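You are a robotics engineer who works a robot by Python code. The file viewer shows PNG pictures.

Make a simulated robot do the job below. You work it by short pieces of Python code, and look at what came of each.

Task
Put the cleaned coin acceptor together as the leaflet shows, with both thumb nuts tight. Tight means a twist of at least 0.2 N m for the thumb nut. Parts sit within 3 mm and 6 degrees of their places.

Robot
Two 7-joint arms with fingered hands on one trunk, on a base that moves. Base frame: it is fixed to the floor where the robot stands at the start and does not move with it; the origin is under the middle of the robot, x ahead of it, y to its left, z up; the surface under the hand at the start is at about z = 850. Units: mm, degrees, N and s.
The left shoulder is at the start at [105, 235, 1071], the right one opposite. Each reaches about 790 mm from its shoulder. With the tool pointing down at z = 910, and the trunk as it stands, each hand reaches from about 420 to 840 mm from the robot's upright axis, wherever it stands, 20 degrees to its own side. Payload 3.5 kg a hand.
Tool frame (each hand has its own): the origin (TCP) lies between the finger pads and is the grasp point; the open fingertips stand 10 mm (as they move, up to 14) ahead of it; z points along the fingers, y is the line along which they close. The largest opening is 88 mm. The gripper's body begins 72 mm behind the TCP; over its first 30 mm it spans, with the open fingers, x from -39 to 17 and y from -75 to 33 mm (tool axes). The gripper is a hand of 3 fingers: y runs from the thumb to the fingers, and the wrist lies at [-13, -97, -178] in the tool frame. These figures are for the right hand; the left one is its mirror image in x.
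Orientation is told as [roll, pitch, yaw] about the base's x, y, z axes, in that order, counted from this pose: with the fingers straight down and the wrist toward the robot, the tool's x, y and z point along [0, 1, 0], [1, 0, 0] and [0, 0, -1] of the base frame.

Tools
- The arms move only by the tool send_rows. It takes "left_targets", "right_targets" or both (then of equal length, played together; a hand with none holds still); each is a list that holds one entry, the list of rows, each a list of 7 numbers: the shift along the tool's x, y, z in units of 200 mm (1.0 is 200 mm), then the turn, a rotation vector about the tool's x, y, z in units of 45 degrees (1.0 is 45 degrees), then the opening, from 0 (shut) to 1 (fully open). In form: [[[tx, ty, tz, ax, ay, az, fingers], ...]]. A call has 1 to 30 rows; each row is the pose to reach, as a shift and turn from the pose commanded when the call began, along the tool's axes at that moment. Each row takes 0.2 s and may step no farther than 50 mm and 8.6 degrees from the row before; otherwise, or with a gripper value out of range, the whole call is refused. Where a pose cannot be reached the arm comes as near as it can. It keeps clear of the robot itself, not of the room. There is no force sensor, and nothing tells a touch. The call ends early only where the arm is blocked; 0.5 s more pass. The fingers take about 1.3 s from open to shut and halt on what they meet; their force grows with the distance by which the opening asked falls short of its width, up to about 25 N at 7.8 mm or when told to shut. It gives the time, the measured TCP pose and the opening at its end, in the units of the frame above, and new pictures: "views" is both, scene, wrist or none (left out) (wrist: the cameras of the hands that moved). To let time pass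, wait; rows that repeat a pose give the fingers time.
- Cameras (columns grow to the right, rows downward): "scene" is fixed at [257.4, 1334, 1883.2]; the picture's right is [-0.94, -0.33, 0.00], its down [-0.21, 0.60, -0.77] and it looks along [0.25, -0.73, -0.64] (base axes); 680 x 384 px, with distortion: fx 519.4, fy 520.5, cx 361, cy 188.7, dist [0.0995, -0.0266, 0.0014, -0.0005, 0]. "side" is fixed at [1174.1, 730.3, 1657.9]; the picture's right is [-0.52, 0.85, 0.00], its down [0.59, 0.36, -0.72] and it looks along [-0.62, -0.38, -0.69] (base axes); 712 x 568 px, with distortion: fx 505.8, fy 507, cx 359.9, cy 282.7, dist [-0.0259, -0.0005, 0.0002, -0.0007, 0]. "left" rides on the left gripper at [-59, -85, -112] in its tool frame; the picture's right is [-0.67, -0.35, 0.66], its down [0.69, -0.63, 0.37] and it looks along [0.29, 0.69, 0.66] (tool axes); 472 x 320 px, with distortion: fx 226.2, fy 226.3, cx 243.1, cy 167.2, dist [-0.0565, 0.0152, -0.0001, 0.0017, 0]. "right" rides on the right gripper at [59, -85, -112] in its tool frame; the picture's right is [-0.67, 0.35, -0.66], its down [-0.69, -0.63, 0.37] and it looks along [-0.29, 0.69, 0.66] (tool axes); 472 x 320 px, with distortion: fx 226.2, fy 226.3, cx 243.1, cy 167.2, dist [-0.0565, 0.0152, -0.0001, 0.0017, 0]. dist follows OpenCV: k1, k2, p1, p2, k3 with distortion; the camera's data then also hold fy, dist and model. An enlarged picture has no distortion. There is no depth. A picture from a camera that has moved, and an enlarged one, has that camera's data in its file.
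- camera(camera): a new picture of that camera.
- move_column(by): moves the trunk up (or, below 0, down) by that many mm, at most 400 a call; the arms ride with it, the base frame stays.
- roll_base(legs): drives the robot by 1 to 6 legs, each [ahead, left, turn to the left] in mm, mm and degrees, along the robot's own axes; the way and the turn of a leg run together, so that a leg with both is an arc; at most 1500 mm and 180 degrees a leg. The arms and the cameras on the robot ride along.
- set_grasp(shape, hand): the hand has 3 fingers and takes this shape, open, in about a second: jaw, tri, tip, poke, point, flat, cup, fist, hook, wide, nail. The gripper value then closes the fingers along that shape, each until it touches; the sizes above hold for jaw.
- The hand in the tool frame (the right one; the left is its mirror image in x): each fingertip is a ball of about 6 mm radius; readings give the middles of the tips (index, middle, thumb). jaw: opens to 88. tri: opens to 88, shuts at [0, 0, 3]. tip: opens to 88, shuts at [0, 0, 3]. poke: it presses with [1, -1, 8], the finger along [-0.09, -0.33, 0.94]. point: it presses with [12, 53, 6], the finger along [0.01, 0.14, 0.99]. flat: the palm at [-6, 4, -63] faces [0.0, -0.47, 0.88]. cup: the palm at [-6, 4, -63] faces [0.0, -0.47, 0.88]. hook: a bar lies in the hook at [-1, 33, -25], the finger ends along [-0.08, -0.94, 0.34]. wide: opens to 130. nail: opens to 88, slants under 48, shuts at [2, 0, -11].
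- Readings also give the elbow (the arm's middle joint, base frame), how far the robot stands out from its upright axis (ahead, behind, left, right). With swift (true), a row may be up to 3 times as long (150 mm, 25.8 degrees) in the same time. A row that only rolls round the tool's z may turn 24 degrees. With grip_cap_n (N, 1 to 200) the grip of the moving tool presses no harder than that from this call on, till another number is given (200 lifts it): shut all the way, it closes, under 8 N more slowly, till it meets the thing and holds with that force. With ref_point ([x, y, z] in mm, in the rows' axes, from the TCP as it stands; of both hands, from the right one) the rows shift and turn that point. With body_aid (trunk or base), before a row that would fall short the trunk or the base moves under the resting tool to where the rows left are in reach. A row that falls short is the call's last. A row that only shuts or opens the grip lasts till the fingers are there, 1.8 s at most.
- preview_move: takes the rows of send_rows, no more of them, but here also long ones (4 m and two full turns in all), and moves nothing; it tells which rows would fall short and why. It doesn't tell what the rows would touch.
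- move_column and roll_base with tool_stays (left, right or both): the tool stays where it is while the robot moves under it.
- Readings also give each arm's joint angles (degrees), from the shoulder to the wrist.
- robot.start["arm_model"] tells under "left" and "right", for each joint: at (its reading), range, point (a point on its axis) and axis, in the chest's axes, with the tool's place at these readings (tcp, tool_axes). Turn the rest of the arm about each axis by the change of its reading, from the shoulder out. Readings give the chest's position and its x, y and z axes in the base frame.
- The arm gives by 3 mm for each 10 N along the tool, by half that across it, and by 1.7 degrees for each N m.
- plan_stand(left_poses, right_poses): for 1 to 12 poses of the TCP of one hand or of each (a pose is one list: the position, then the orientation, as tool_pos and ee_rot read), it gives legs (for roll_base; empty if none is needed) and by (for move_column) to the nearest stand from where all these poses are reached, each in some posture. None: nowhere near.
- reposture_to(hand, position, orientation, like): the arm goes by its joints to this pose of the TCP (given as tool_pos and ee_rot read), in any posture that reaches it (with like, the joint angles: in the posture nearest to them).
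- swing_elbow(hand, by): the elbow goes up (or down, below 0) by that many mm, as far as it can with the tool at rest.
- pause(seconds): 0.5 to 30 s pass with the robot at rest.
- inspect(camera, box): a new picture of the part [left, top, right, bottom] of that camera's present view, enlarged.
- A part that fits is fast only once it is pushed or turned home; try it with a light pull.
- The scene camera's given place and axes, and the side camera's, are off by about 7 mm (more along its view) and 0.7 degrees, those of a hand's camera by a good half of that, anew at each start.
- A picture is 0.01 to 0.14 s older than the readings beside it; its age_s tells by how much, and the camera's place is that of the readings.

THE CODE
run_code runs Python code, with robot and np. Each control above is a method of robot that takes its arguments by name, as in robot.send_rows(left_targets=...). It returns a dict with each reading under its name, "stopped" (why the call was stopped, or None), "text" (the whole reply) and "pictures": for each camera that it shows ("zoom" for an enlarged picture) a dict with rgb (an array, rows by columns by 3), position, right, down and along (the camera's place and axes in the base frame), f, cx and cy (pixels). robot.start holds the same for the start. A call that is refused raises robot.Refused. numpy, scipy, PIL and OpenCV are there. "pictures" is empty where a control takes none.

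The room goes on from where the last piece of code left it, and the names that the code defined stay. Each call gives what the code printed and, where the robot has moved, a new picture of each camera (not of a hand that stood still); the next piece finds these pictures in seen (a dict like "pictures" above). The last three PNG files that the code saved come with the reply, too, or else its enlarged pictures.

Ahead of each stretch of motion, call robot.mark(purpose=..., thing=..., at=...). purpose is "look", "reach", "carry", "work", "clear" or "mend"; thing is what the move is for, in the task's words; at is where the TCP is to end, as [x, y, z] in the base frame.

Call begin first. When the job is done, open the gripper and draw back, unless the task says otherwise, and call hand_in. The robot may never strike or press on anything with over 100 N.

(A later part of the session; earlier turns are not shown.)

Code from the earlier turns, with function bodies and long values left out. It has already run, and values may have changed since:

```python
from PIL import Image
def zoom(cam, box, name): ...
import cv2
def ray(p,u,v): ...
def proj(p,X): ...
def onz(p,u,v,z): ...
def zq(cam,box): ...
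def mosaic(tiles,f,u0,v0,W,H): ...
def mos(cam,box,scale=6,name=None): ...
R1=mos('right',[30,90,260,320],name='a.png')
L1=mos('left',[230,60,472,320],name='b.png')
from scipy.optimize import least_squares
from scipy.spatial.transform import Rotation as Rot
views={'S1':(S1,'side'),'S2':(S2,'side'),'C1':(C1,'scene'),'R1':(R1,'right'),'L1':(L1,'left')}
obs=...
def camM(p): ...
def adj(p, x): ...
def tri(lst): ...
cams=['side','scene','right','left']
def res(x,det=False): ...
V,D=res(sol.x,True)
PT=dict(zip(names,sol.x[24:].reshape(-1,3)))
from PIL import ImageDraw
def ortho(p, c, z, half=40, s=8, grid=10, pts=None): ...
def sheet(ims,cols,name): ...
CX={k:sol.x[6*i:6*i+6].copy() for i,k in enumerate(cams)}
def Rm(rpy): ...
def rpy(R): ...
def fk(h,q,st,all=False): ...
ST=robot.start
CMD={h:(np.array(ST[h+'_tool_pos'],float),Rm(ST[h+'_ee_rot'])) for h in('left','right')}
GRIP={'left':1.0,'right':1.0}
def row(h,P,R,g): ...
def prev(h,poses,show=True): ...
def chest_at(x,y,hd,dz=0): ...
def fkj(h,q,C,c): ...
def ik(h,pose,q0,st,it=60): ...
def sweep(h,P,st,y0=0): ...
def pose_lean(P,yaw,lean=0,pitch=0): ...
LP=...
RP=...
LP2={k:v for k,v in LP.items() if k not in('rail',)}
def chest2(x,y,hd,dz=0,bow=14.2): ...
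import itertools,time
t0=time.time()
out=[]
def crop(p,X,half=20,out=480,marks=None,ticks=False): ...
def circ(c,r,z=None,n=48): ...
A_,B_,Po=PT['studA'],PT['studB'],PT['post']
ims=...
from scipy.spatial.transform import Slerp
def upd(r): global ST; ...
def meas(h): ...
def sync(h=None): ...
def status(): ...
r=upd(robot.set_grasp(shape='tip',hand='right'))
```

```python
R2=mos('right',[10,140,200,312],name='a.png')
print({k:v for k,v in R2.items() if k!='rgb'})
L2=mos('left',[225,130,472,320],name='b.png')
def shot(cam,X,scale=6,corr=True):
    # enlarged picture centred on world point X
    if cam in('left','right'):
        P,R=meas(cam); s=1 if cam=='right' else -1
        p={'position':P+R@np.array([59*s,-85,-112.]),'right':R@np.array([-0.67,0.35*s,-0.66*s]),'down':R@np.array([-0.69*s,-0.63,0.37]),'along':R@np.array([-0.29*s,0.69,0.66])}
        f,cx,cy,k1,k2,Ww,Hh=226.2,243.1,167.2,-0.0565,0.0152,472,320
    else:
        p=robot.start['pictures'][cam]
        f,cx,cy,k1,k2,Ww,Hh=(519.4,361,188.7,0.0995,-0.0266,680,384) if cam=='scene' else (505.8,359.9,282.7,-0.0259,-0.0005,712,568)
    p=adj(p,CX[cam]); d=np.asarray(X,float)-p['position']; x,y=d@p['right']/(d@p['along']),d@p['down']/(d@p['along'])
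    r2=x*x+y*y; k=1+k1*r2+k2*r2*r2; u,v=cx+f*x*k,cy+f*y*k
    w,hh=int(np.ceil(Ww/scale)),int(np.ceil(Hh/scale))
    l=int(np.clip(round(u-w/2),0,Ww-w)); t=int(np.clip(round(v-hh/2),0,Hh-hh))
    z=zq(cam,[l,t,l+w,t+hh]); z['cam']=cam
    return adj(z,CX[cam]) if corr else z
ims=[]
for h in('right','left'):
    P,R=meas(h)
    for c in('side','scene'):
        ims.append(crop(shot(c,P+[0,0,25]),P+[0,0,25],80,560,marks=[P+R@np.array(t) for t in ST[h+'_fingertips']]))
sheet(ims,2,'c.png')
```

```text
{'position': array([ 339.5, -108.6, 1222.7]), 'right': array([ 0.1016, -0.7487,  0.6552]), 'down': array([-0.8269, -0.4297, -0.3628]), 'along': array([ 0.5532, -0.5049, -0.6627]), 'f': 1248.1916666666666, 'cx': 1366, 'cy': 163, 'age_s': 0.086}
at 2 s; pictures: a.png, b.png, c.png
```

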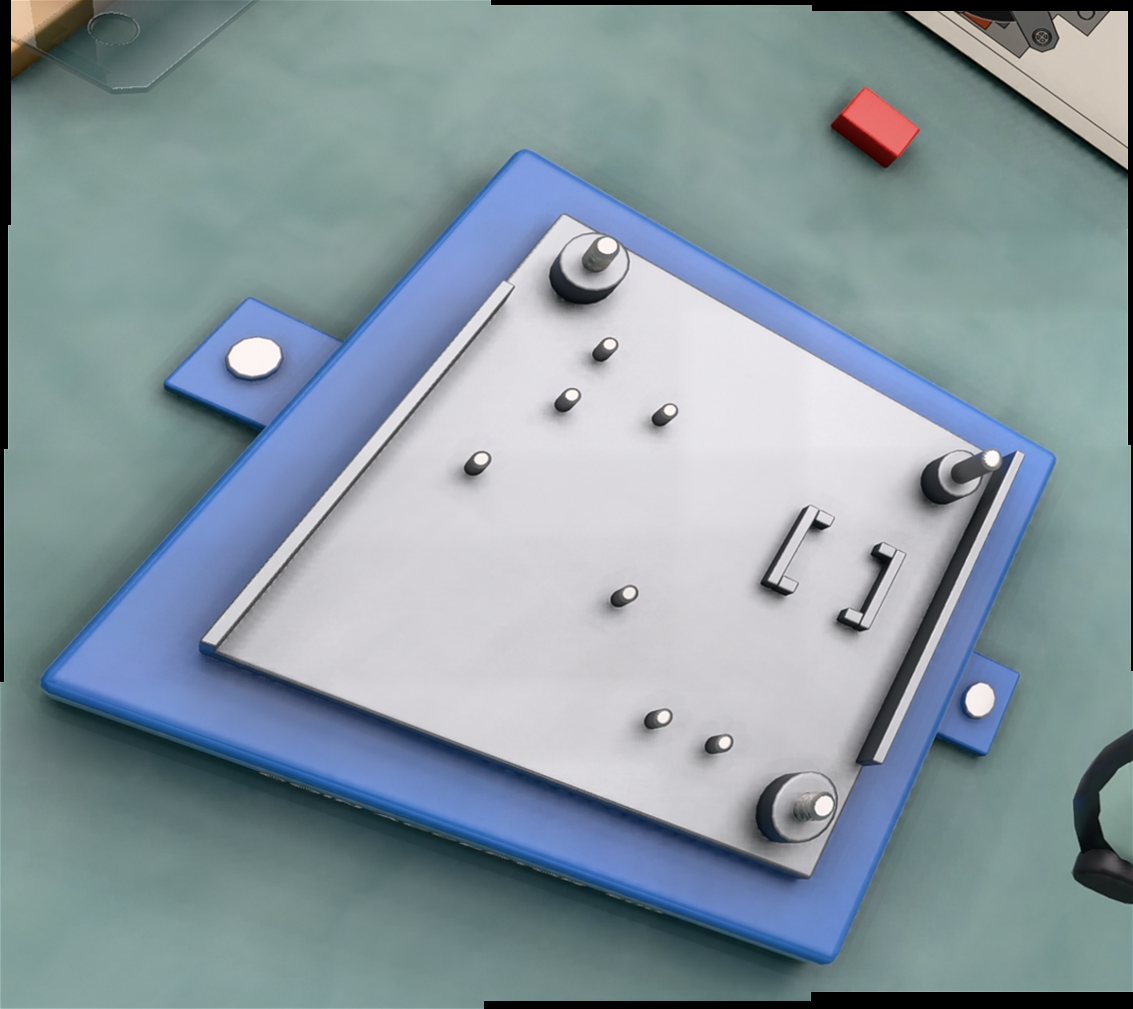

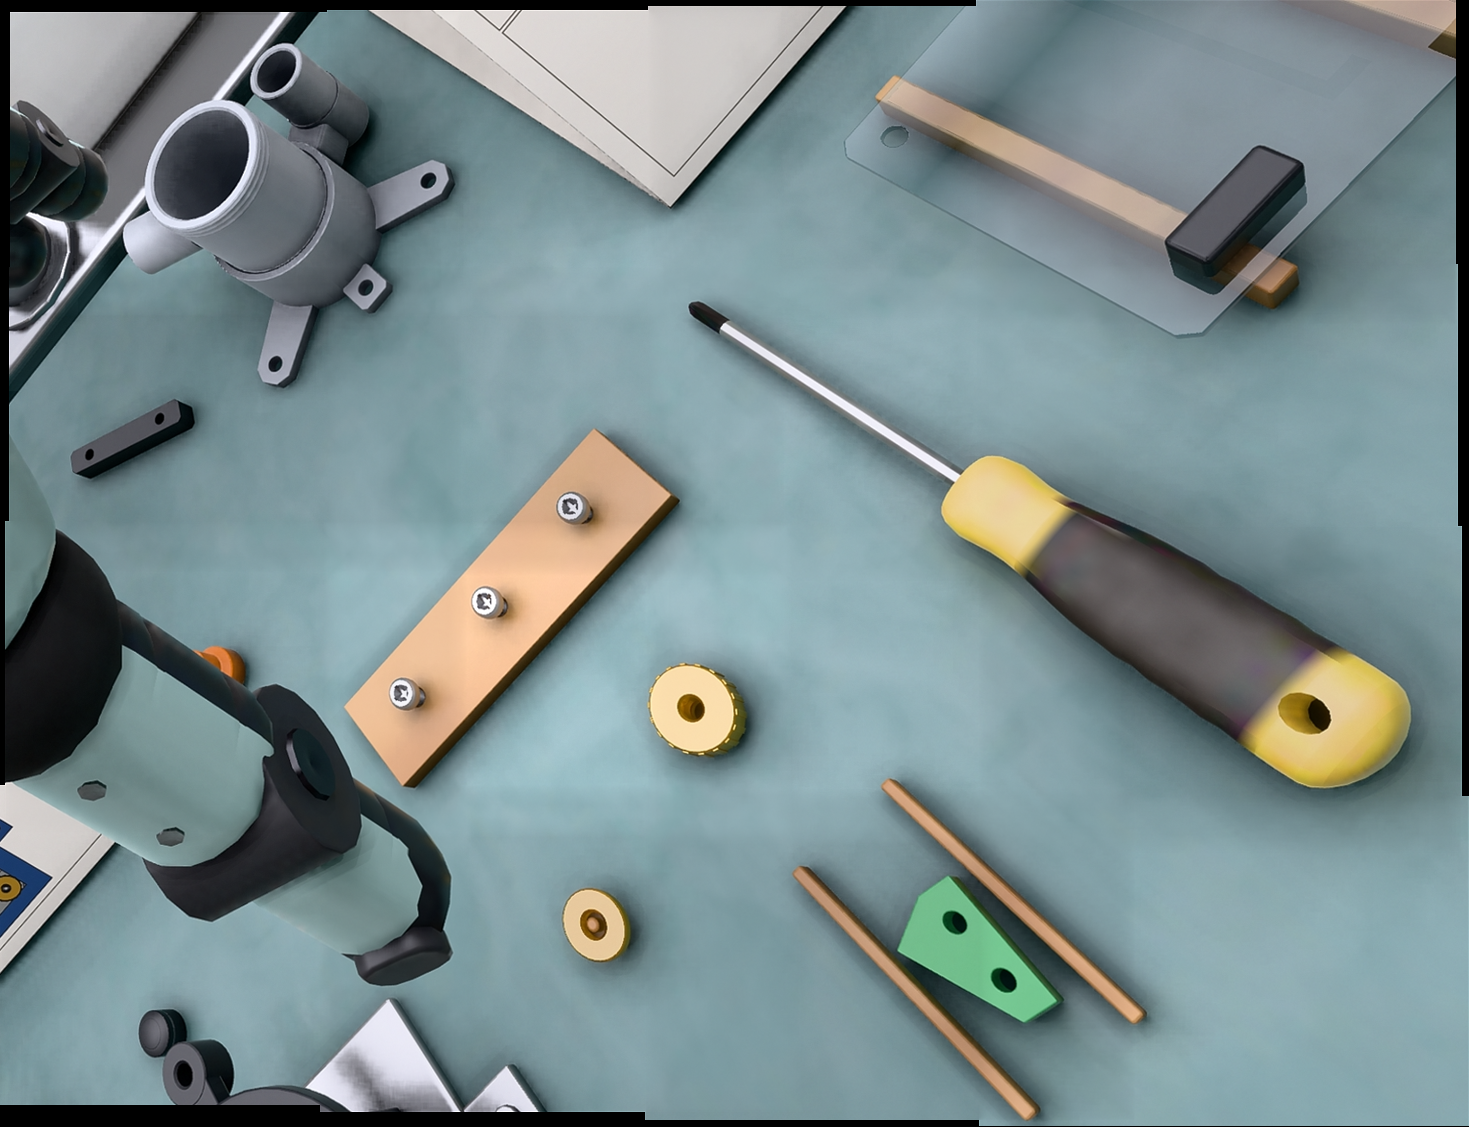

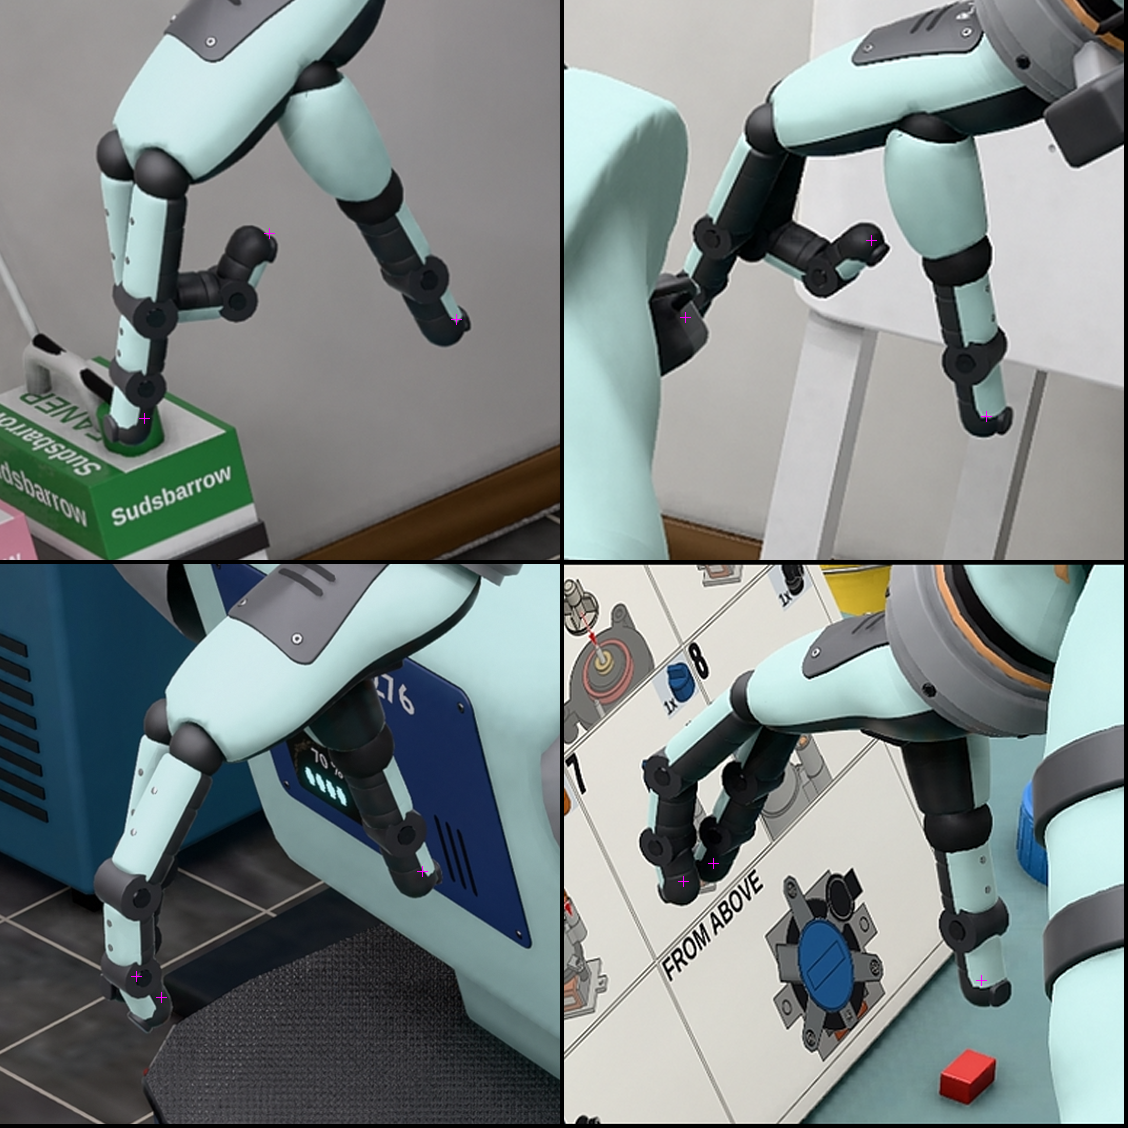

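```python
from scipy.sparse import lil_matrix
views['R2']=(R2,'right'); views['L2']=(L2,'left')
def addobs(v,d):
    for k,uv in d.items(): obs.setdefault(k,{})[v]=uv
def bright(p,uv,r=7,thr=235):
    u,v=int(round(uv[0])),int(round(uv[1])); w=p['rgb'][v-r:v+r+1,u-r:u+r+1].mean(2)
    n,lab=cv2.connectedComponents((w>thr).astype(np.uint8)); m=lab==lab[r,r]
    yy,xx=np.nonzero(m); return (u-r+xx.mean(),v-r+yy.mean())
d={'studA':(607,245),'stop1':(609,344),'stop2':(571,395),'pivot':(670,410),'rail1':(481,459),'rail2':(629,593),'wp1':(663,717),'wp2':(724,742),'studB':(822,805),'post':(991,458)}
d={k:bright(R2,v,11) for k,v in d.items()}; print({k:np.round(v,1).tolist() for k,v in d.items()})
addobs('R2',d); addobs('R2',{'tab':(255,357),'cB':(113,29)})
addobs('L2',{'nut1':(690,708),'w1':(954,922),'w2':(1003,980),'r1':(159,418),'r2':(89,454),'scr1':(570,507),'scr2':(485,601),'scr3':(402,692),'brass':(592,924),'foot':(275,363),'cA':(894,136),'sdhole':(1302,711),'ear2':(183,1073),'leafc':(672,207)})
obs.pop('mag',None); obs['r1'].pop('C1',None)
# side view: tops of pins lie a little above the highlights
PE={}
def ba(verbose=True):
    global V,PT,CX,PE
    hv=[v for v,(p,c) in views.items() if c in('left','right')]
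    names=[n for n in obs if len(obs[n])>=2]
    X0=np.array([PT[n] if n in PT else tri([(adj(views[v][0],CX[views[v][1]]),uv) for v,uv in obs[n].items()]) for n in names])
    nh=24+6*len(hv)
    def mk(x):
        c={k:x[6*i:6*i+6] for i,k in enumerate(cams)}; e={v:x[24+6*i:30+6*i] for i,v in enumerate(hv)}
        return c,e,{v:adj(p,c[cn]+e.get(v,0)) for v,(p,cn) in views.items()}
    idx={v:([i for i,n in enumerate(names) if v in obs[n]],np.array([obs[n][v] for n in names if v in obs[n]],float)) for v in views}
    def f(x):
        c,e,Vv=mk(x); X=x[nh:].reshape(-1,3); r=[]
        for v,(ii,uv) in idx.items():
            if ii: r.append(((proj(Vv[v],X[ii])-uv)/(0.8 if views[v][1] in('side','scene') else 1.0)).ravel())
        for k in cams:
            s=1 if k in('side','scene') else 0.55
            r.append(c[k][:3]/(np.array([4,4,7])*s)); r.append(c[k][3:]/np.radians(0.45*s))
        for v in hv: r.append(e[v][:3]/0.6); r.append(e[v][3:]/np.radians(0.1))
        return np.concatenate(r)
    x0=np.r_[np.concatenate([CX[k] for k in cams]),np.concatenate([PE.get(v,np.zeros(6)) for v in hv]),X0.ravel()]
    s=least_squares(f,x0,loss='soft_l1',f_scale=1.5,x_scale='jac',max_nfev=40)
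    CX,PE,V=mk(s.x); PT.update(dict(zip(names,s.x[nh:].reshape(-1,3))))
    if verbose:
        for k in cams: print(k,CX[k][:3].round(1),np.degrees(CX[k][3:]).round(2))
        for v in hv: print(v,PE[v][:3].round(1),np.degrees(PE[v][3:]).round(2),end='; ')
        print()
        for n in names:
            big={v:(proj(V[v],PT[n])-uv).round(1).tolist() for v,uv in obs[n].items() if np.abs(proj(V[v],PT[n])-uv).max()>1.3}
            if verbose==2 or big: print(n,PT[n].round(1),big)
ba(2)
sync()
prev('left',[pose_lean([740,300,1000],-37,15),pose_lean([829,309,920],-37,15),pose_lean([829,309,858],-37,15)])
prev('right',[[374,49,950,0,0,65],[374,49,858,0,0,65],[374,49,930,0,0,65],[441,-162,930,0,0,-16],[441,-162,883,0,0,-16]])
```

```text
{'studA': [606.7, 245.3], 'stop1': [609.3, 343.8], 'stop2': [571.5, 394.8], 'pivot': [669.5, 409.8], 'rail1': [480.7, 458.4], 'rail2': [629.0, 593.1], 'wp1': [663.0, 716.5], 'wp2': [724.2, 742.1], 'studB': [823.5, 805.5], 'post': [991.7, 457.6]}
side [ 0.6  1.4 -0.1] [0.19 0.07 0.23]
scene [0.2 1.1 3.2] [-0.14 -0.41  0.03]
right [-1.6 -2.3 -0.6] [-0.26  0.04  0.23]
left [-0.4 -1.2 -0.6] [ 0.09 -0.12 -0.35]
R1 [ 0.  -0.3 -0.5] [-0.   -0.02 -0.04]; L1 [-0.3  0.  -0.6] [-0.01 -0.06 -0.02]; R2 [-0.1  0.1  0.4] [-0.03  0.02  0.08]; L2 [ 0.3 -0.1  0.6] [ 0.02  0.04 -0.02]; 
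studA [ 470.2 -129.9  900.1] {}
studB [ 363.7 -219.6  900.4] {'C1': [1.6, -0.5]}
post [ 448.6 -233.1  908.6] {}
pivot [ 442.3 -159.2  885.3] {}
stop1 [ 452.9 -140.8  885.9] {}
stop2 [ 438.9 -138.3  885.5] {}
rail1 [ 419.9 -127.3  885.4] {}
rail2 [ 400.1 -166.5  885.6] {}
wp1 [ 376.7 -183.4  885.6] {}
wp2 [ 373.9 -198.1  885.6] {}
tab [434.8 -79.8 857.1] {}
cA [597.9  64.2 866.8] {'C1': [0.1, 2.2]}
cP [576.4 -39.2 867.1] {}
cB [491.5 -25.5 866.9] {}
cpin [581.9 -10.  873. ] {}
cradle [375.8  51.4 860.7] {}
nut1 [560.1 256.4 863.3] {}
nut2 [459.  589.2 863. ] {}
sdhole [444.2 171.4 880.9] {}
scr1 [623.4 223.6 868.4] {'L1': [-0.3, -1.6]}
scr2 [631.7 267.8 868.6] {}
scr3 [639.9 312.1 868.4] {}
w1 [479.6 261.8 860.3] {}
w2 [465.2 266.3 860.1] {}
lv1 [459.5 410.5 858.1] {}
lv2 [443.  385.3 857.9] {}
r1 [815.7 292.5 860.6] {}
r2 [842.4 327.6 860.6] {}
shaft [554.6 455.6 932.3] {}
ppin [514.3 463.2 921.9] {}
ear1 [515.8 409.9 909.1] {'C1': [-1.3, 0.1]}
ear2 [614.1 444.5 909.2] {}
ear3 [534.7 512.5 908.8] {}
brass [551.6 328.8 861.8] {}
foot [778.2 241.5 855.5] {}
plug [717.7 358.7 875. ] {}
cap [657.1 474.5 861.1] {}
leafc [659.1 110.  852. ] {}
left every row is in reach
left fingertips at the last pose, as now bent (base frame): [[864.0, 274.0, 856.0], [873.0, 284.0, 859.0], [788.0, 337.0, 859.0]]
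right every row is in reach
right fingertips at the last pose, as now bent (base frame): [[485.0, -176.0, 882.0], [434.0, -170.0, 920.0], [391.0, -149.0, 883.0]]
at 2 s; pictures: scene, side
```

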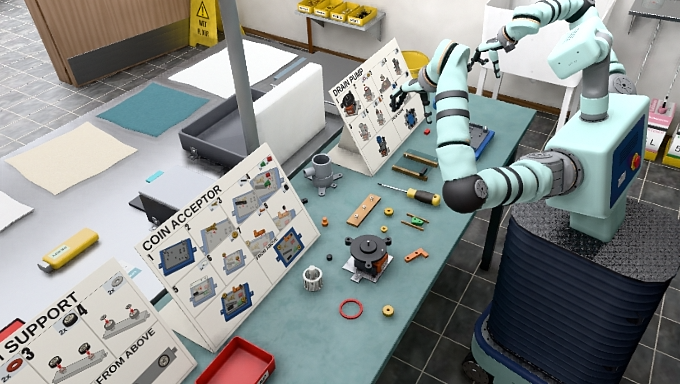

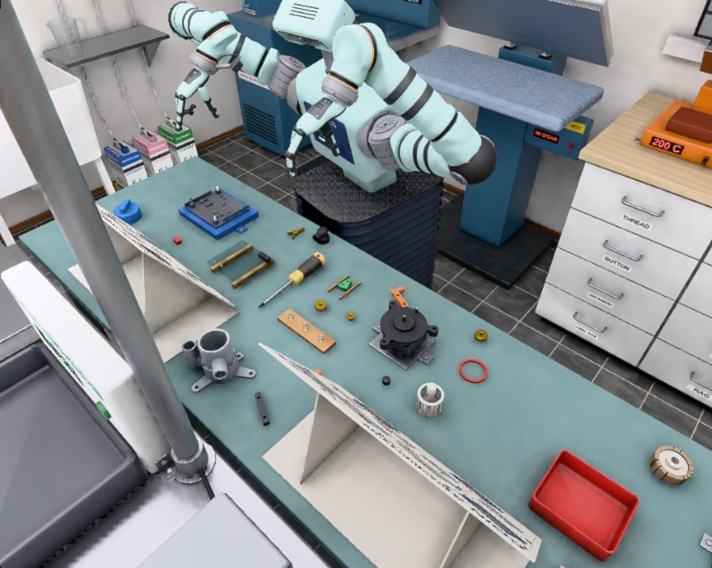

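```python
ZT=851.7
def rect_d(P,O,U,Wv):
    lu,lw=np.linalg.norm(U),np.linalg.norm(Wv); u,w=U/lu,Wv/lw; d=P-O
    return np.linalg.norm(d-np.clip(d@u,0,lu)*u-np.clip(d@w,0,lw)*w)
def cyl_d(P,c,r,top):
    return np.hypot(max(np.hypot(P[0]-c[0],P[1]-c[1])-r,0),max(P[2]-top,0))
A3=lambda *a:np.array(a,float)
OB={'coinleaf':lambda P:rect_d(P,A3(712,405,852),A3(78,414,0),A3(149,-29,263)),
'drainleaf':lambda P:rect_d(P,A3(659,110,852),A3(-78,-417,0),A3(149,-29,263)),
'housing':lambda P:min(cyl_d(P,(798,185),34,938),cyl_d(P,(830,226),18,924)),
'pump':lambda P:cyl_d(P,(554,456),70,934),'filter':lambda P:cyl_d(P,(662,568),28,912),'elbowpart':lambda P:cyl_d(P,(362,123),26,886),
'pole':lambda P:cyl_d(P,(964,278),45,2000),'driver':lambda P:cyl_d(P,(465,170),30,886),'accept':lambda P:cyl_d(P,(415,-178),90,910)}
HS=[((3,28,-70),13),((-12,28,-70),13),((0,32,-35),11),((0,-35,-80),20),((0,-32,-40),11),((-4,-10,-88),24),((-13,-55,-122),44),((-13,-80,-156),46),((-13,-97,-178),52),((59,-85,-112),26)]
def clear(h,pose,q0=None,st=None,skip=()):
    st=st or ST; P=np.array(pose[:3],float); R=Rm(pose[3:6]); s=1 if h=='right' else -1
    sp=[(P+R@(np.array(c)*[s,1,1]),r,'h%d'%i) for i,(c,r) in enumerate(HS)]
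    q,e,pts=ik(h,pose,q0 if q0 is not None else ST[h+'_joint angles'],st,100)
    for t in np.linspace(0,1,6): sp.append((pts[3]*(1-t)+pts[5]*t,55,'fore%.1f'%t))
    out=sorted((round(f(c)-r),k,n) for c,r,n in sp for k,f in OB.items() if k not in skip)
    return out[:3],round(e,1),q.round(0).tolist(),pts[3].round(0).tolist()
for lean in(0,10,15,20):
    for z in(858,890,930): print(lean,z,clear('left',pose_lean([829,310,z],-37.3,lean)))
print(clear('right',[376,51,857,0,0,68]))
def plan(h,wps,v=45,w=8.0,ease=True,start=None):
    """wps: list of (pose6, grip); returns list of (P,R,g) rows on a smooth path"""
    P0,R0_=start if start is not None else CMD[h]
    Ps=[P0]+[np.array(p[:3],float) for p,g in wps]; Rs=[R0_]+[Rm(p[3:6]) for p,g in wps]; gs=[GRIP[h]]+[g for p,g in wps]
    cost=[max(np.linalg.norm(Ps[i+1]-Ps[i])/v,np.degrees(Rot.from_matrix(Rs[i].T@Rs[i+1]).magnitude())/w,1e-3) for i in range(len(wps))]
    s=np.r_[0,np.cumsum(cost)]
    return s,np.array(Ps),Slerp(s,Rot.from_matrix(Rs)),np.array(gs,float)
def sample(pl,n=None,ease=True,blend=0.7):
    s,Ps,sl,gs=pl; T=s[-1]
    if n is None: n=max(1,int(np.ceil(T+(1.6 if ease and T>1.5 else 0))))
    if ease and n>=3:
        wt=np.ones(n); wt[0]=0.5; wt[-1]=0.3; wt[-2]=0.7
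    else: wt=np.ones(n)
    ts=np.cumsum(wt)/wt.sum()*T; ts[-1]=T; out=[]
    for t in ts:
        b=min(blend,t,T-t); tt=np.linspace(t-b,t+b,9)
        P=np.array([np.interp(tt,s,Ps[:,k]).mean() for k in range(3)])
        out.append((P,sl(min(max(t,0),T)).as_matrix(),float(np.interp(t,s,gs))))
    return out
def send(seqs,views='none',**kw):
    n=max(len(s) for s in seqs.values()); r=None
    for h in seqs: seqs[h]=seqs[h]+[seqs[h][-1]]*(n-len(seqs[h]))
    for i in range(0,n,30):
        a={h+'_targets':[[row(h,*x) for x in s[i:i+30]]] for h,s in seqs.items()}
        r=upd(robot.send_rows(views=views,**a,**kw))
        for h,s in seqs.items():
            x=s[i:i+30][-1]; CMD[h]=(np.array(x[0],float),x[1]); GRIP[h]=x[2]
        if r['stopped'] or 'short' in r['text']:
            print('!!',r['stopped'],[l for l in r['text'].split('\n') if 'short' in l or 'block' in l]); break
    return r
def go(h,wps,v=45,w=8.0,n=None,**kw):
    return send({h:sample(plan(h,wps,v,w),n)},**kw)
def st(h):
    P,R=meas(h); print(h,'t',ST['t'],ST[h+'_tool_pos'],ST[h+'_ee_rot'],'gap',ST[h+'_finger_gap'],'meas-cmd',(P-CMD[h][0]).round(1),'tips',ST[h+'_fingertips'],'q',np.round(ST[h+'_joint angles']).astype(int).tolist(),'elb',ST[h+'_elbow'])
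def pv(h,seq):
    rows=[row(h,*x) for x in seq][-30:] if len(seq)<=30 else [row(h,*x) for x in seq[1::2]+[seq[-1]]][:30]
    print(h,len(seq),robot.preview_move(**{h+'_targets':[rows]})['text'].split('\n')[0])
```

```text
0 858 ([(-13, 'coinleaf', 'h7'), (-7, 'coinleaf', 'h6'), (-2, 'coinleaf', 'h8')], np.float64(4.9), [82.0, 55.0, -29.0, 11.0, 106.0, -76.0, -32.0], [475.0, 305.0, 1052.0])
0 890 ([(-9, 'coinleaf', 'h6'), (0, 'coinleaf', 'h7'), (13, 'coinleaf', 'h8')], np.float64(4.0), [87.0, 58.0, -49.0, 11.0, 123.0, -78.0, -30.0], [476.0, 305.0, 1069.0])
0 930 ([(-2, 'coinleaf', 'h6'), (18, 'coinleaf', 'h7'), (33, 'coinleaf', 'h8')], np.float64(4.7), [90.0, 58.0, -31.0, 12.0, 106.0, -84.0, -26.0], [476.0, 304.0, 1090.0])
10 858 ([(10, 'coinleaf', 'h6'), (13, 'coinleaf', 'h7'), (19, 'coinleaf', 'fore1.0')], np.float64(0.2), [68.0, 60.0, -21.0, 38.0, 92.0, -73.0, -19.0], [454.0, 351.0, 1012.0])
10 890 ([(11, 'coinleaf', 'h6'), (23, 'coinleaf', 'h7'), (32, 'coinleaf', 'fore1.0')], np.float64(0.0), [71.0, 60.0, -19.0, 39.0, 91.0, -78.0, -16.0], [457.0, 350.0, 1024.0])
10 930 ([(18, 'coinleaf', 'h6'), (38, 'coinleaf', 'h7'), (48, 'coinleaf', 'h3')], np.float64(0.2), [75.0, 61.0, -16.0, 38.0, 90.0, -84.0, -14.0], [461.0, 346.0, 1042.0])
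15 858 ([(20, 'coinleaf', 'h6'), (20, 'housing', 'h0'), (25, 'coinleaf', 'h7')], np.float64(0.0), [64.0, 61.0, -21.0, 46.0, 86.0, -70.0, -15.0], [446.0, 363.0, 1003.0])
15 890 ([(21, 'coinleaf', 'h6'), (31, 'housing', 'h2'), (34, 'housing', 'h0')], np.float64(0.1), [67.0, 62.0, -19.0, 47.0, 86.0, -76.0, -13.0], [449.0, 362.0, 1014.0])
15 930 ([(28, 'coinleaf', 'h6'), (47, 'housing', 'h2'), (49, 'coinleaf', 'h7')], np.float64(0.0), [71.0, 62.0, -16.0, 47.0, 86.0, -82.0, -11.0], [454.0, 357.0, 1031.0])
20 858 ([(15, 'housing', 'h0'), (24, 'pump', 'fore0.2'), (26, 'pump', 'fore0.4')], np.float64(0.1), [61.0, 62.0, -21.0, 53.0, 80.0, -68.0, -12.0], [440.0, 372.0, 996.0])
20 890 ([(29, 'housing', 'h0'), (29, 'housing', 'h2'), (31, 'coinleaf', 'h6')], np.float64(0.0), [64.0, 62.0, -19.0, 53.0, 81.0, -74.0, -10.0], [443.0, 371.0, 1006.0])
20 930 ([(38, 'coinleaf', 'h6'), (45, 'housing', 'h2'), (56, 'pump', 'fore0.0')], np.float64(0.0), [67.0, 63.0, -16.0, 53.0, 81.0, -80.0, -8.0], [449.0, 366.0, 1022.0])
([(13, 'elbowpart', 'h2'), (34, 'elbowpart', 'h0'), (41, 'elbowpart', 'h1')], np.float64(0.0), [107.0, 29.0, -86.0, 114.0, -119.0, 50.0, -166.0], [305.0, -320.0, 1097.0])
at 2 s; pictures: none, as the robot has not moved
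```

```python
robot.mark(purpose='reach',thing='rail (left hand) and cradle (right hand)',at=[829,310,888])
upd(robot.set_grasp(shape='tip',hand='left')); sync()
rc=(PT['r1']+PT['r2'])/2; d=PT['r2']-PT['r1']; ryaw=np.degrees(np.arctan2(d[1],d[0]))-90; print(rc,ryaw)
cyaw=68
pl=plan('left',[(pose_lean([770,295,985],-35,13),0.4),(pose_lean([rc[0]-3,rc[1]-3,920],ryaw,15),0.28),(pose_lean([rc[0],rc[1],886],ryaw,15),0.27)])
pr=plan('right',[([376,40,950,0,0,cyaw-6],0.3),([PT['cradle'][0],PT['cradle'][1],886,0,0,cyaw],0.28)])
n=max(len(sample(pl)),len(sample(pr)))
sl,sr=sample(pl,n),sample(pr,n)
q=ST['left_joint angles']
for P,R,g in sl[::2]:
    c=clear('left',list(P)+list(rpy(R)),q); q=c[2]; print(P.round(0),c[0][0])
res_=robot.preview_move(left_targets=[[row('left',*x) for x in sl]],right_targets=[[row('right',*x) for x in sr]]); print(res_['text'])
if 'every row is in reach' in res_['text']:
    send({'left':sl,'right':sr}); st('left'); st('right'); print(ST['chest position'])
```

```text
[829.0555433  310.07915801 860.62056559] -37.15504260051653
[ 529.  238. 1175.] (223, 'pump', 'fore0.0')
[ 585.  251. 1131.] (204, 'pump', 'fore0.0')
[ 640.  264. 1087.] (161, 'pump', 'fore0.0')
[ 696.  277. 1043.] (115, 'pump', 'fore0.0')
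[752. 291. 999.] (77, 'pump', 'fore0.0')
[802. 302. 948.] (56, 'coinleaf', 'h6')
[828. 309. 897.] (23, 'coinleaf', 'h6')
every row is in reach
left fingertips at the last pose, as now bent (base frame): [[866.0, 278.0, 885.0], [823.0, 308.0, 924.0], [788.0, 338.0, 887.0]]
right fingertips at the last pose, as now bent (base frame): [[392.0, 95.0, 886.0], [381.0, 45.0, 926.0], [356.0, 4.0, 886.0]]
left t 7.4 [826.6, 310.3, 887.4] [15.0, -0.2, -37.2] gap 24.1 meas-cmd [-2.5  0.2  1.4] tips [[-0.4, 17.9, 2.9], [8.6, -2.6, -38.4], [-0.1, -19.2, 2.0]] q [64, 61, -15, 50, 84, -78, -11] elb [443.2, 365.0, 1005.5]
right t 7.4 [374.3, 51.4, 888.1] [0.0, 0.0, 67.8] gap 23.8 meas-cmd [-1.5 -0.   2.1] tips [[-0.2, 18.1, 4.5], [-6.8, -2.5, -40.2], [0.4, -18.9, 2.3]] q [107, 30, -80, 115, -118, 56, -168] elb [300.9, -325.8, 1106.8]
[48.6, 29.5, 1069.0]
at 7 s; pictures: scene, right, left, side
```

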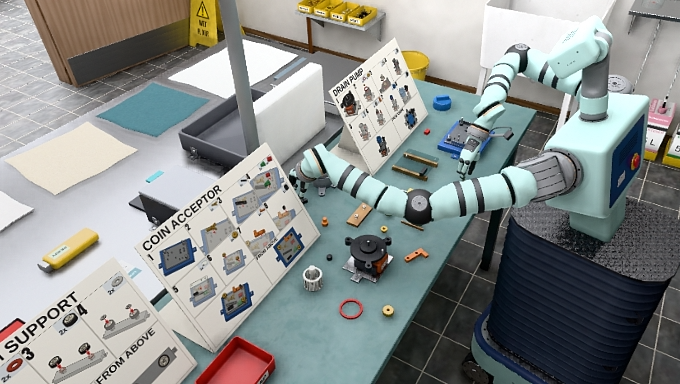

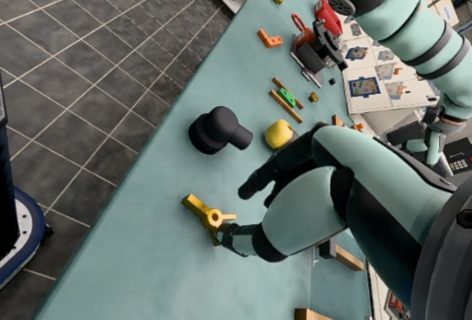

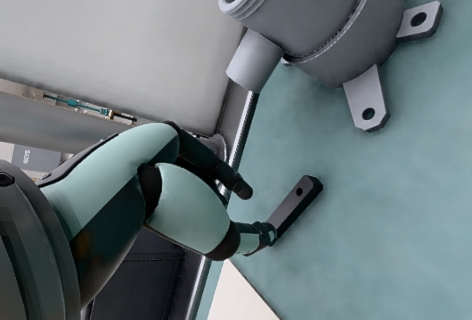

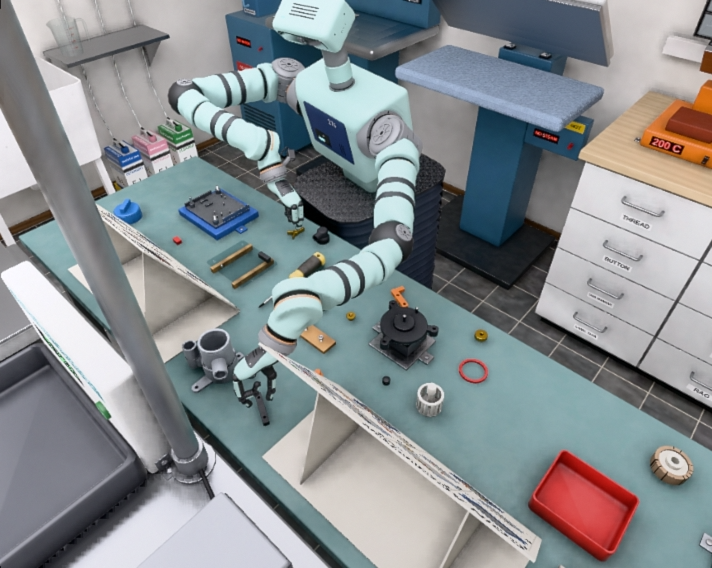

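```python
def tips(h):
    P,R=meas(h); return [P+R@np.array(t) for t in ST[h+'_fingertips']]
def ball(p,c,r=6):
    a=np.linspace(0,2*np.pi,40); d=c-p['position']; d/=np.linalg.norm(d); e1=np.cross(d,[0,0,1.]); e1/=np.linalg.norm(e1); e2=np.cross(d,e1)
    return c+r*(np.outer(np.cos(a),e1)+np.outer(np.sin(a),e2))
R3=mos('right',[170,165,280,262]); L3=mos('left',[215,90,400,270])
Image.fromarray(np.hstack([cv2.resize(R3['rgb'],(int(R3['rgb'].shape[1]*1.0),R3['rgb'].shape[0]))])).save('a.png'); Image.fromarray(L3['rgb']).save('b.png')
r3=adj(R3,CX['right']); l3=adj(L3,CX['left'])
print('pred cradle',proj(r3,PT['cradle']).round(1),'r1',proj(l3,PT['r1']).round(1),'foot',proj(l3,PT['foot']).round(1))
ims=[]
for h,c,hp in(('right',PT['cradle'],r3),('left',rc,l3)):
    X=c+[0,0,12]
    for p in(shot('side',X),shot('scene',X),hp):
        ims.append(crop(p,X,38,520,marks=[ball(p,t) for t in tips(h)]+[PT['cradle'],PT['r1'],PT['r2']]))
sheet(ims,3,'c.png')
```

```text
pred cradle [288.4 329. ] r1 [473.7 610.5] foot [873.8 165.9]
at 7 s; pictures: a.png, b.png, c.png
```

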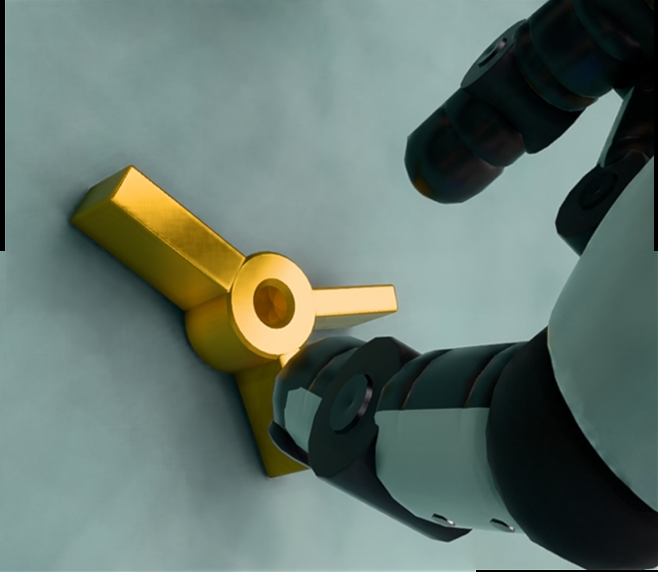

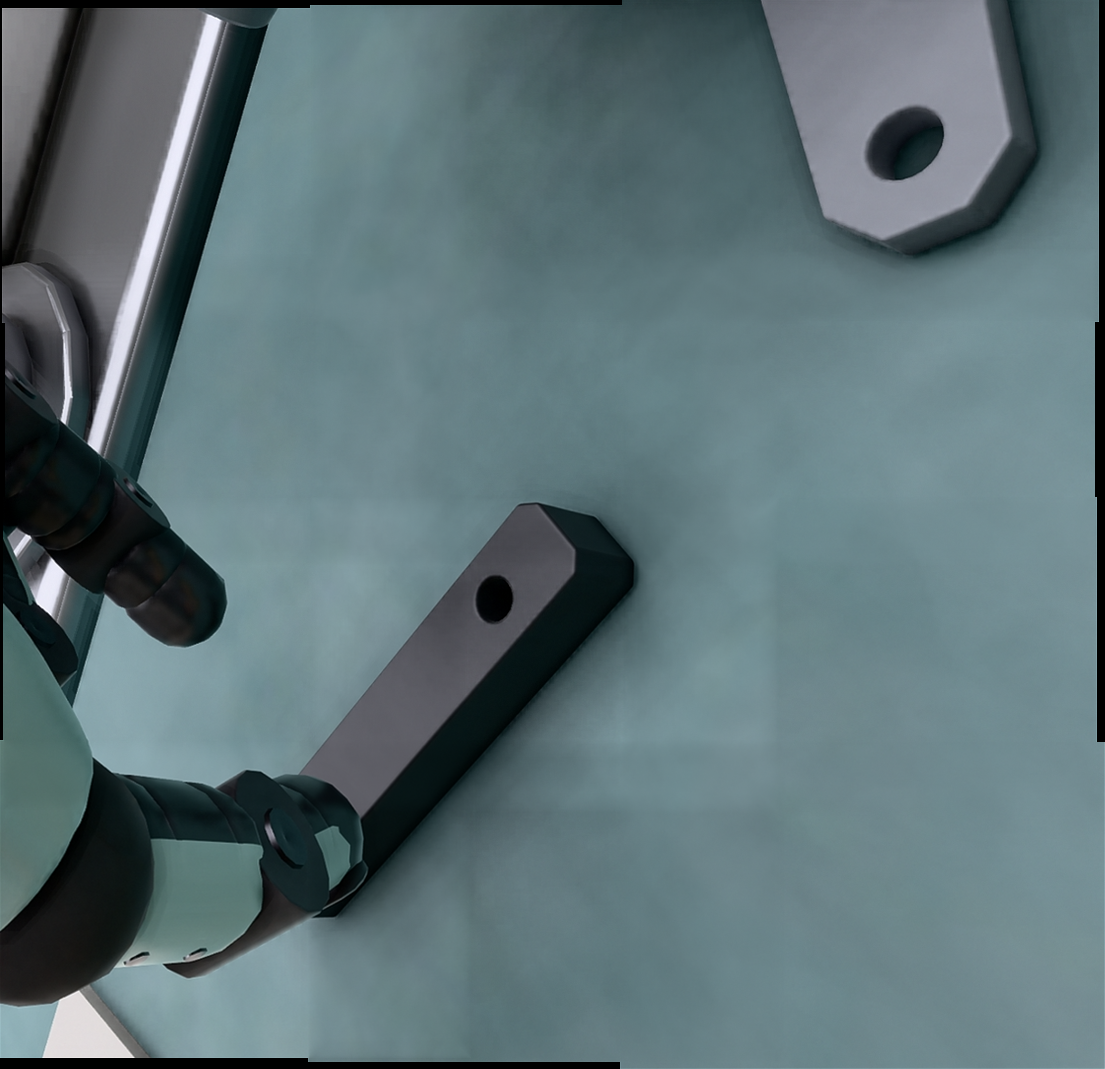

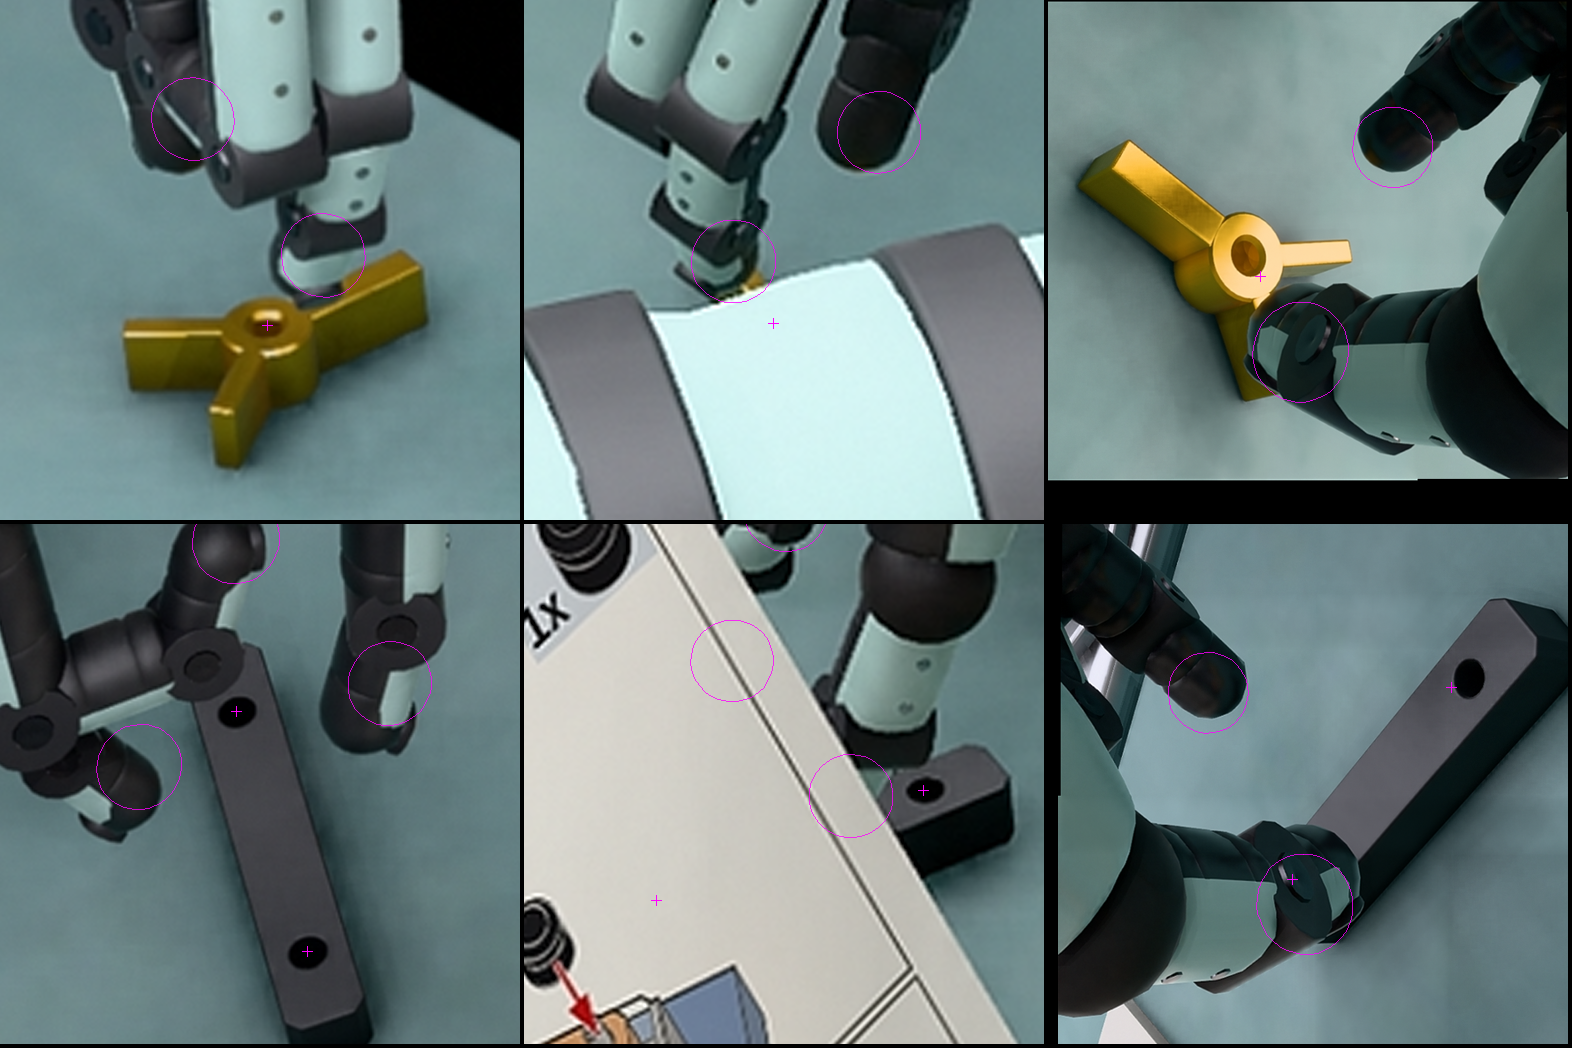

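```python
def gridcrop(p,uv,hp=70,s=4,step=20,circs=()):
    u0,v0=int(uv[0]-hp),int(uv[1]-hp)
    A=np.float32([[s,0,-u0*s],[0,s,-v0*s]])
    a=cv2.warpAffine(p['rgb'],A,(2*hp*s,2*hp*s),flags=cv2.INTER_CUBIC)
    a=(255*(a/255.)**0.65).astype(np.uint8)
    im=Image.fromarray(a); d=ImageDraw.Draw(im,'RGBA'); n=2*hp*s
    for u in range(-(-u0//step)*step,u0+2*hp,step): d.line([((u-u0)*s,0),((u-u0)*s,n)],fill=(255,255,255,50)); d.text(((u-u0)*s+2,2),str(u),fill=(255,255,0,255))
    for v in range(-(-v0//step)*step,v0+2*hp,step): d.line([(0,(v-v0)*s),(n,(v-v0)*s)],fill=(255,255,255,50)); d.text((2,(v-v0)*s+2),str(v),fill=(255,255,0,255))
    for (u,v,r) in circs: d.ellipse([(u-r-u0)*s,(v-r-v0)*s,(u+r-u0)*s,(v+r-v0)*s],outline=(255,0,255,220))
    return np.array(im)
def pxr(p,X,r): return r*p['f']/((X-p['position'])@p['along'])
S3=shot('side',PT['cradle']+[0,0,20],corr=False); C3=shot('scene',PT['cradle']+[0,0,20],corr=False); S4=shot('side',rc+[0,0,20],corr=False)
ims=[];ims2=[]
for h,p,cam in(('right',R3,'right'),('left',L3,'left')):
    q=adj(p,CX[cam])
    for i in(0,2):
        t=tips(h)[i]; uv=proj(q,t); print(cam,i,uv.round(1),pxr(q,t,6).round(1)); ims.append(gridcrop(p,uv,80,3,20,[(*uv,pxr(q,t,6))]))
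for h,p,cam in(('right',S3,'side'),('right',C3,'scene'),('left',S4,'side')):
    q=adj(p,CX[cam])
    for i in(0,2):
        t=tips(h)[i]; uv=proj(q,t); print(cam,h,i,uv.round(1),pxr(q,t,6).round(1)); ims2.append(gridcrop(p,uv,30,8,10,[(*uv,pxr(q,t,6))]))
sheet(ims,2,'a.png'); sheet(ims2,2,'b.png')
for nm,p,h in(('R3',R3,'right'),('L3',L3,'left')):
    P,R=meas(h); print(nm,(R.T@(p['position']-P)).round(2),(R.T@camM(p)).round(4).tolist())
for nm,p,h in(('R1',R1,'right'),('L1',L1,'left')):
    P,R=np.array(robot.start[h+'_tool_pos']),Rm(robot.start[h+'_ee_rot']); print(nm,(R.T@(p['position']-P)).round(2),(R.T@camM(p)).round(4).tolist())
```

```text
right 0 [446.5 174.3] 47.7
right 2 [336.8 418.3] 57.1
left 0 [180.5 616.1] 48.2
left 2 [296.6 869.9] 57.5
side right 0 [381.  295.8] 14.2
side right 2 [336.4 249.2] 14.0
scene right 0 [327.5 206.5] 11.9
scene right 2 [369.1 169.6] 11.7
side left 0 [305.  292.7] 20.0
side left 2 [425.7 252.5] 19.8
R3 [  59.62  -84.17 -111.6 ] [[-0.6707, -0.6844, -0.2859], [0.3479, -0.6307, 0.6936], [-0.655, 0.3657, 0.6612]]
L3 [ -58.93  -82.87 -111.34] [[-0.6699, 0.6849, 0.2867], [-0.3472, -0.6303, 0.6944], [0.6563, 0.3656, 0.66]]
R1 [  59.    -84.7  -111.85] [[-0.6687, -0.686, -0.2868], [0.3487, -0.6301, 0.6938], [-0.6566, 0.364, 0.6606]]
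L1 [ -59.04  -85.   -111.35] [[-0.6678, 0.6875, 0.2852], [-0.35, -0.6282, 0.6948], [0.6569, 0.3642, 0.6602]]
at 7 s; pictures: a.png, b.png
```

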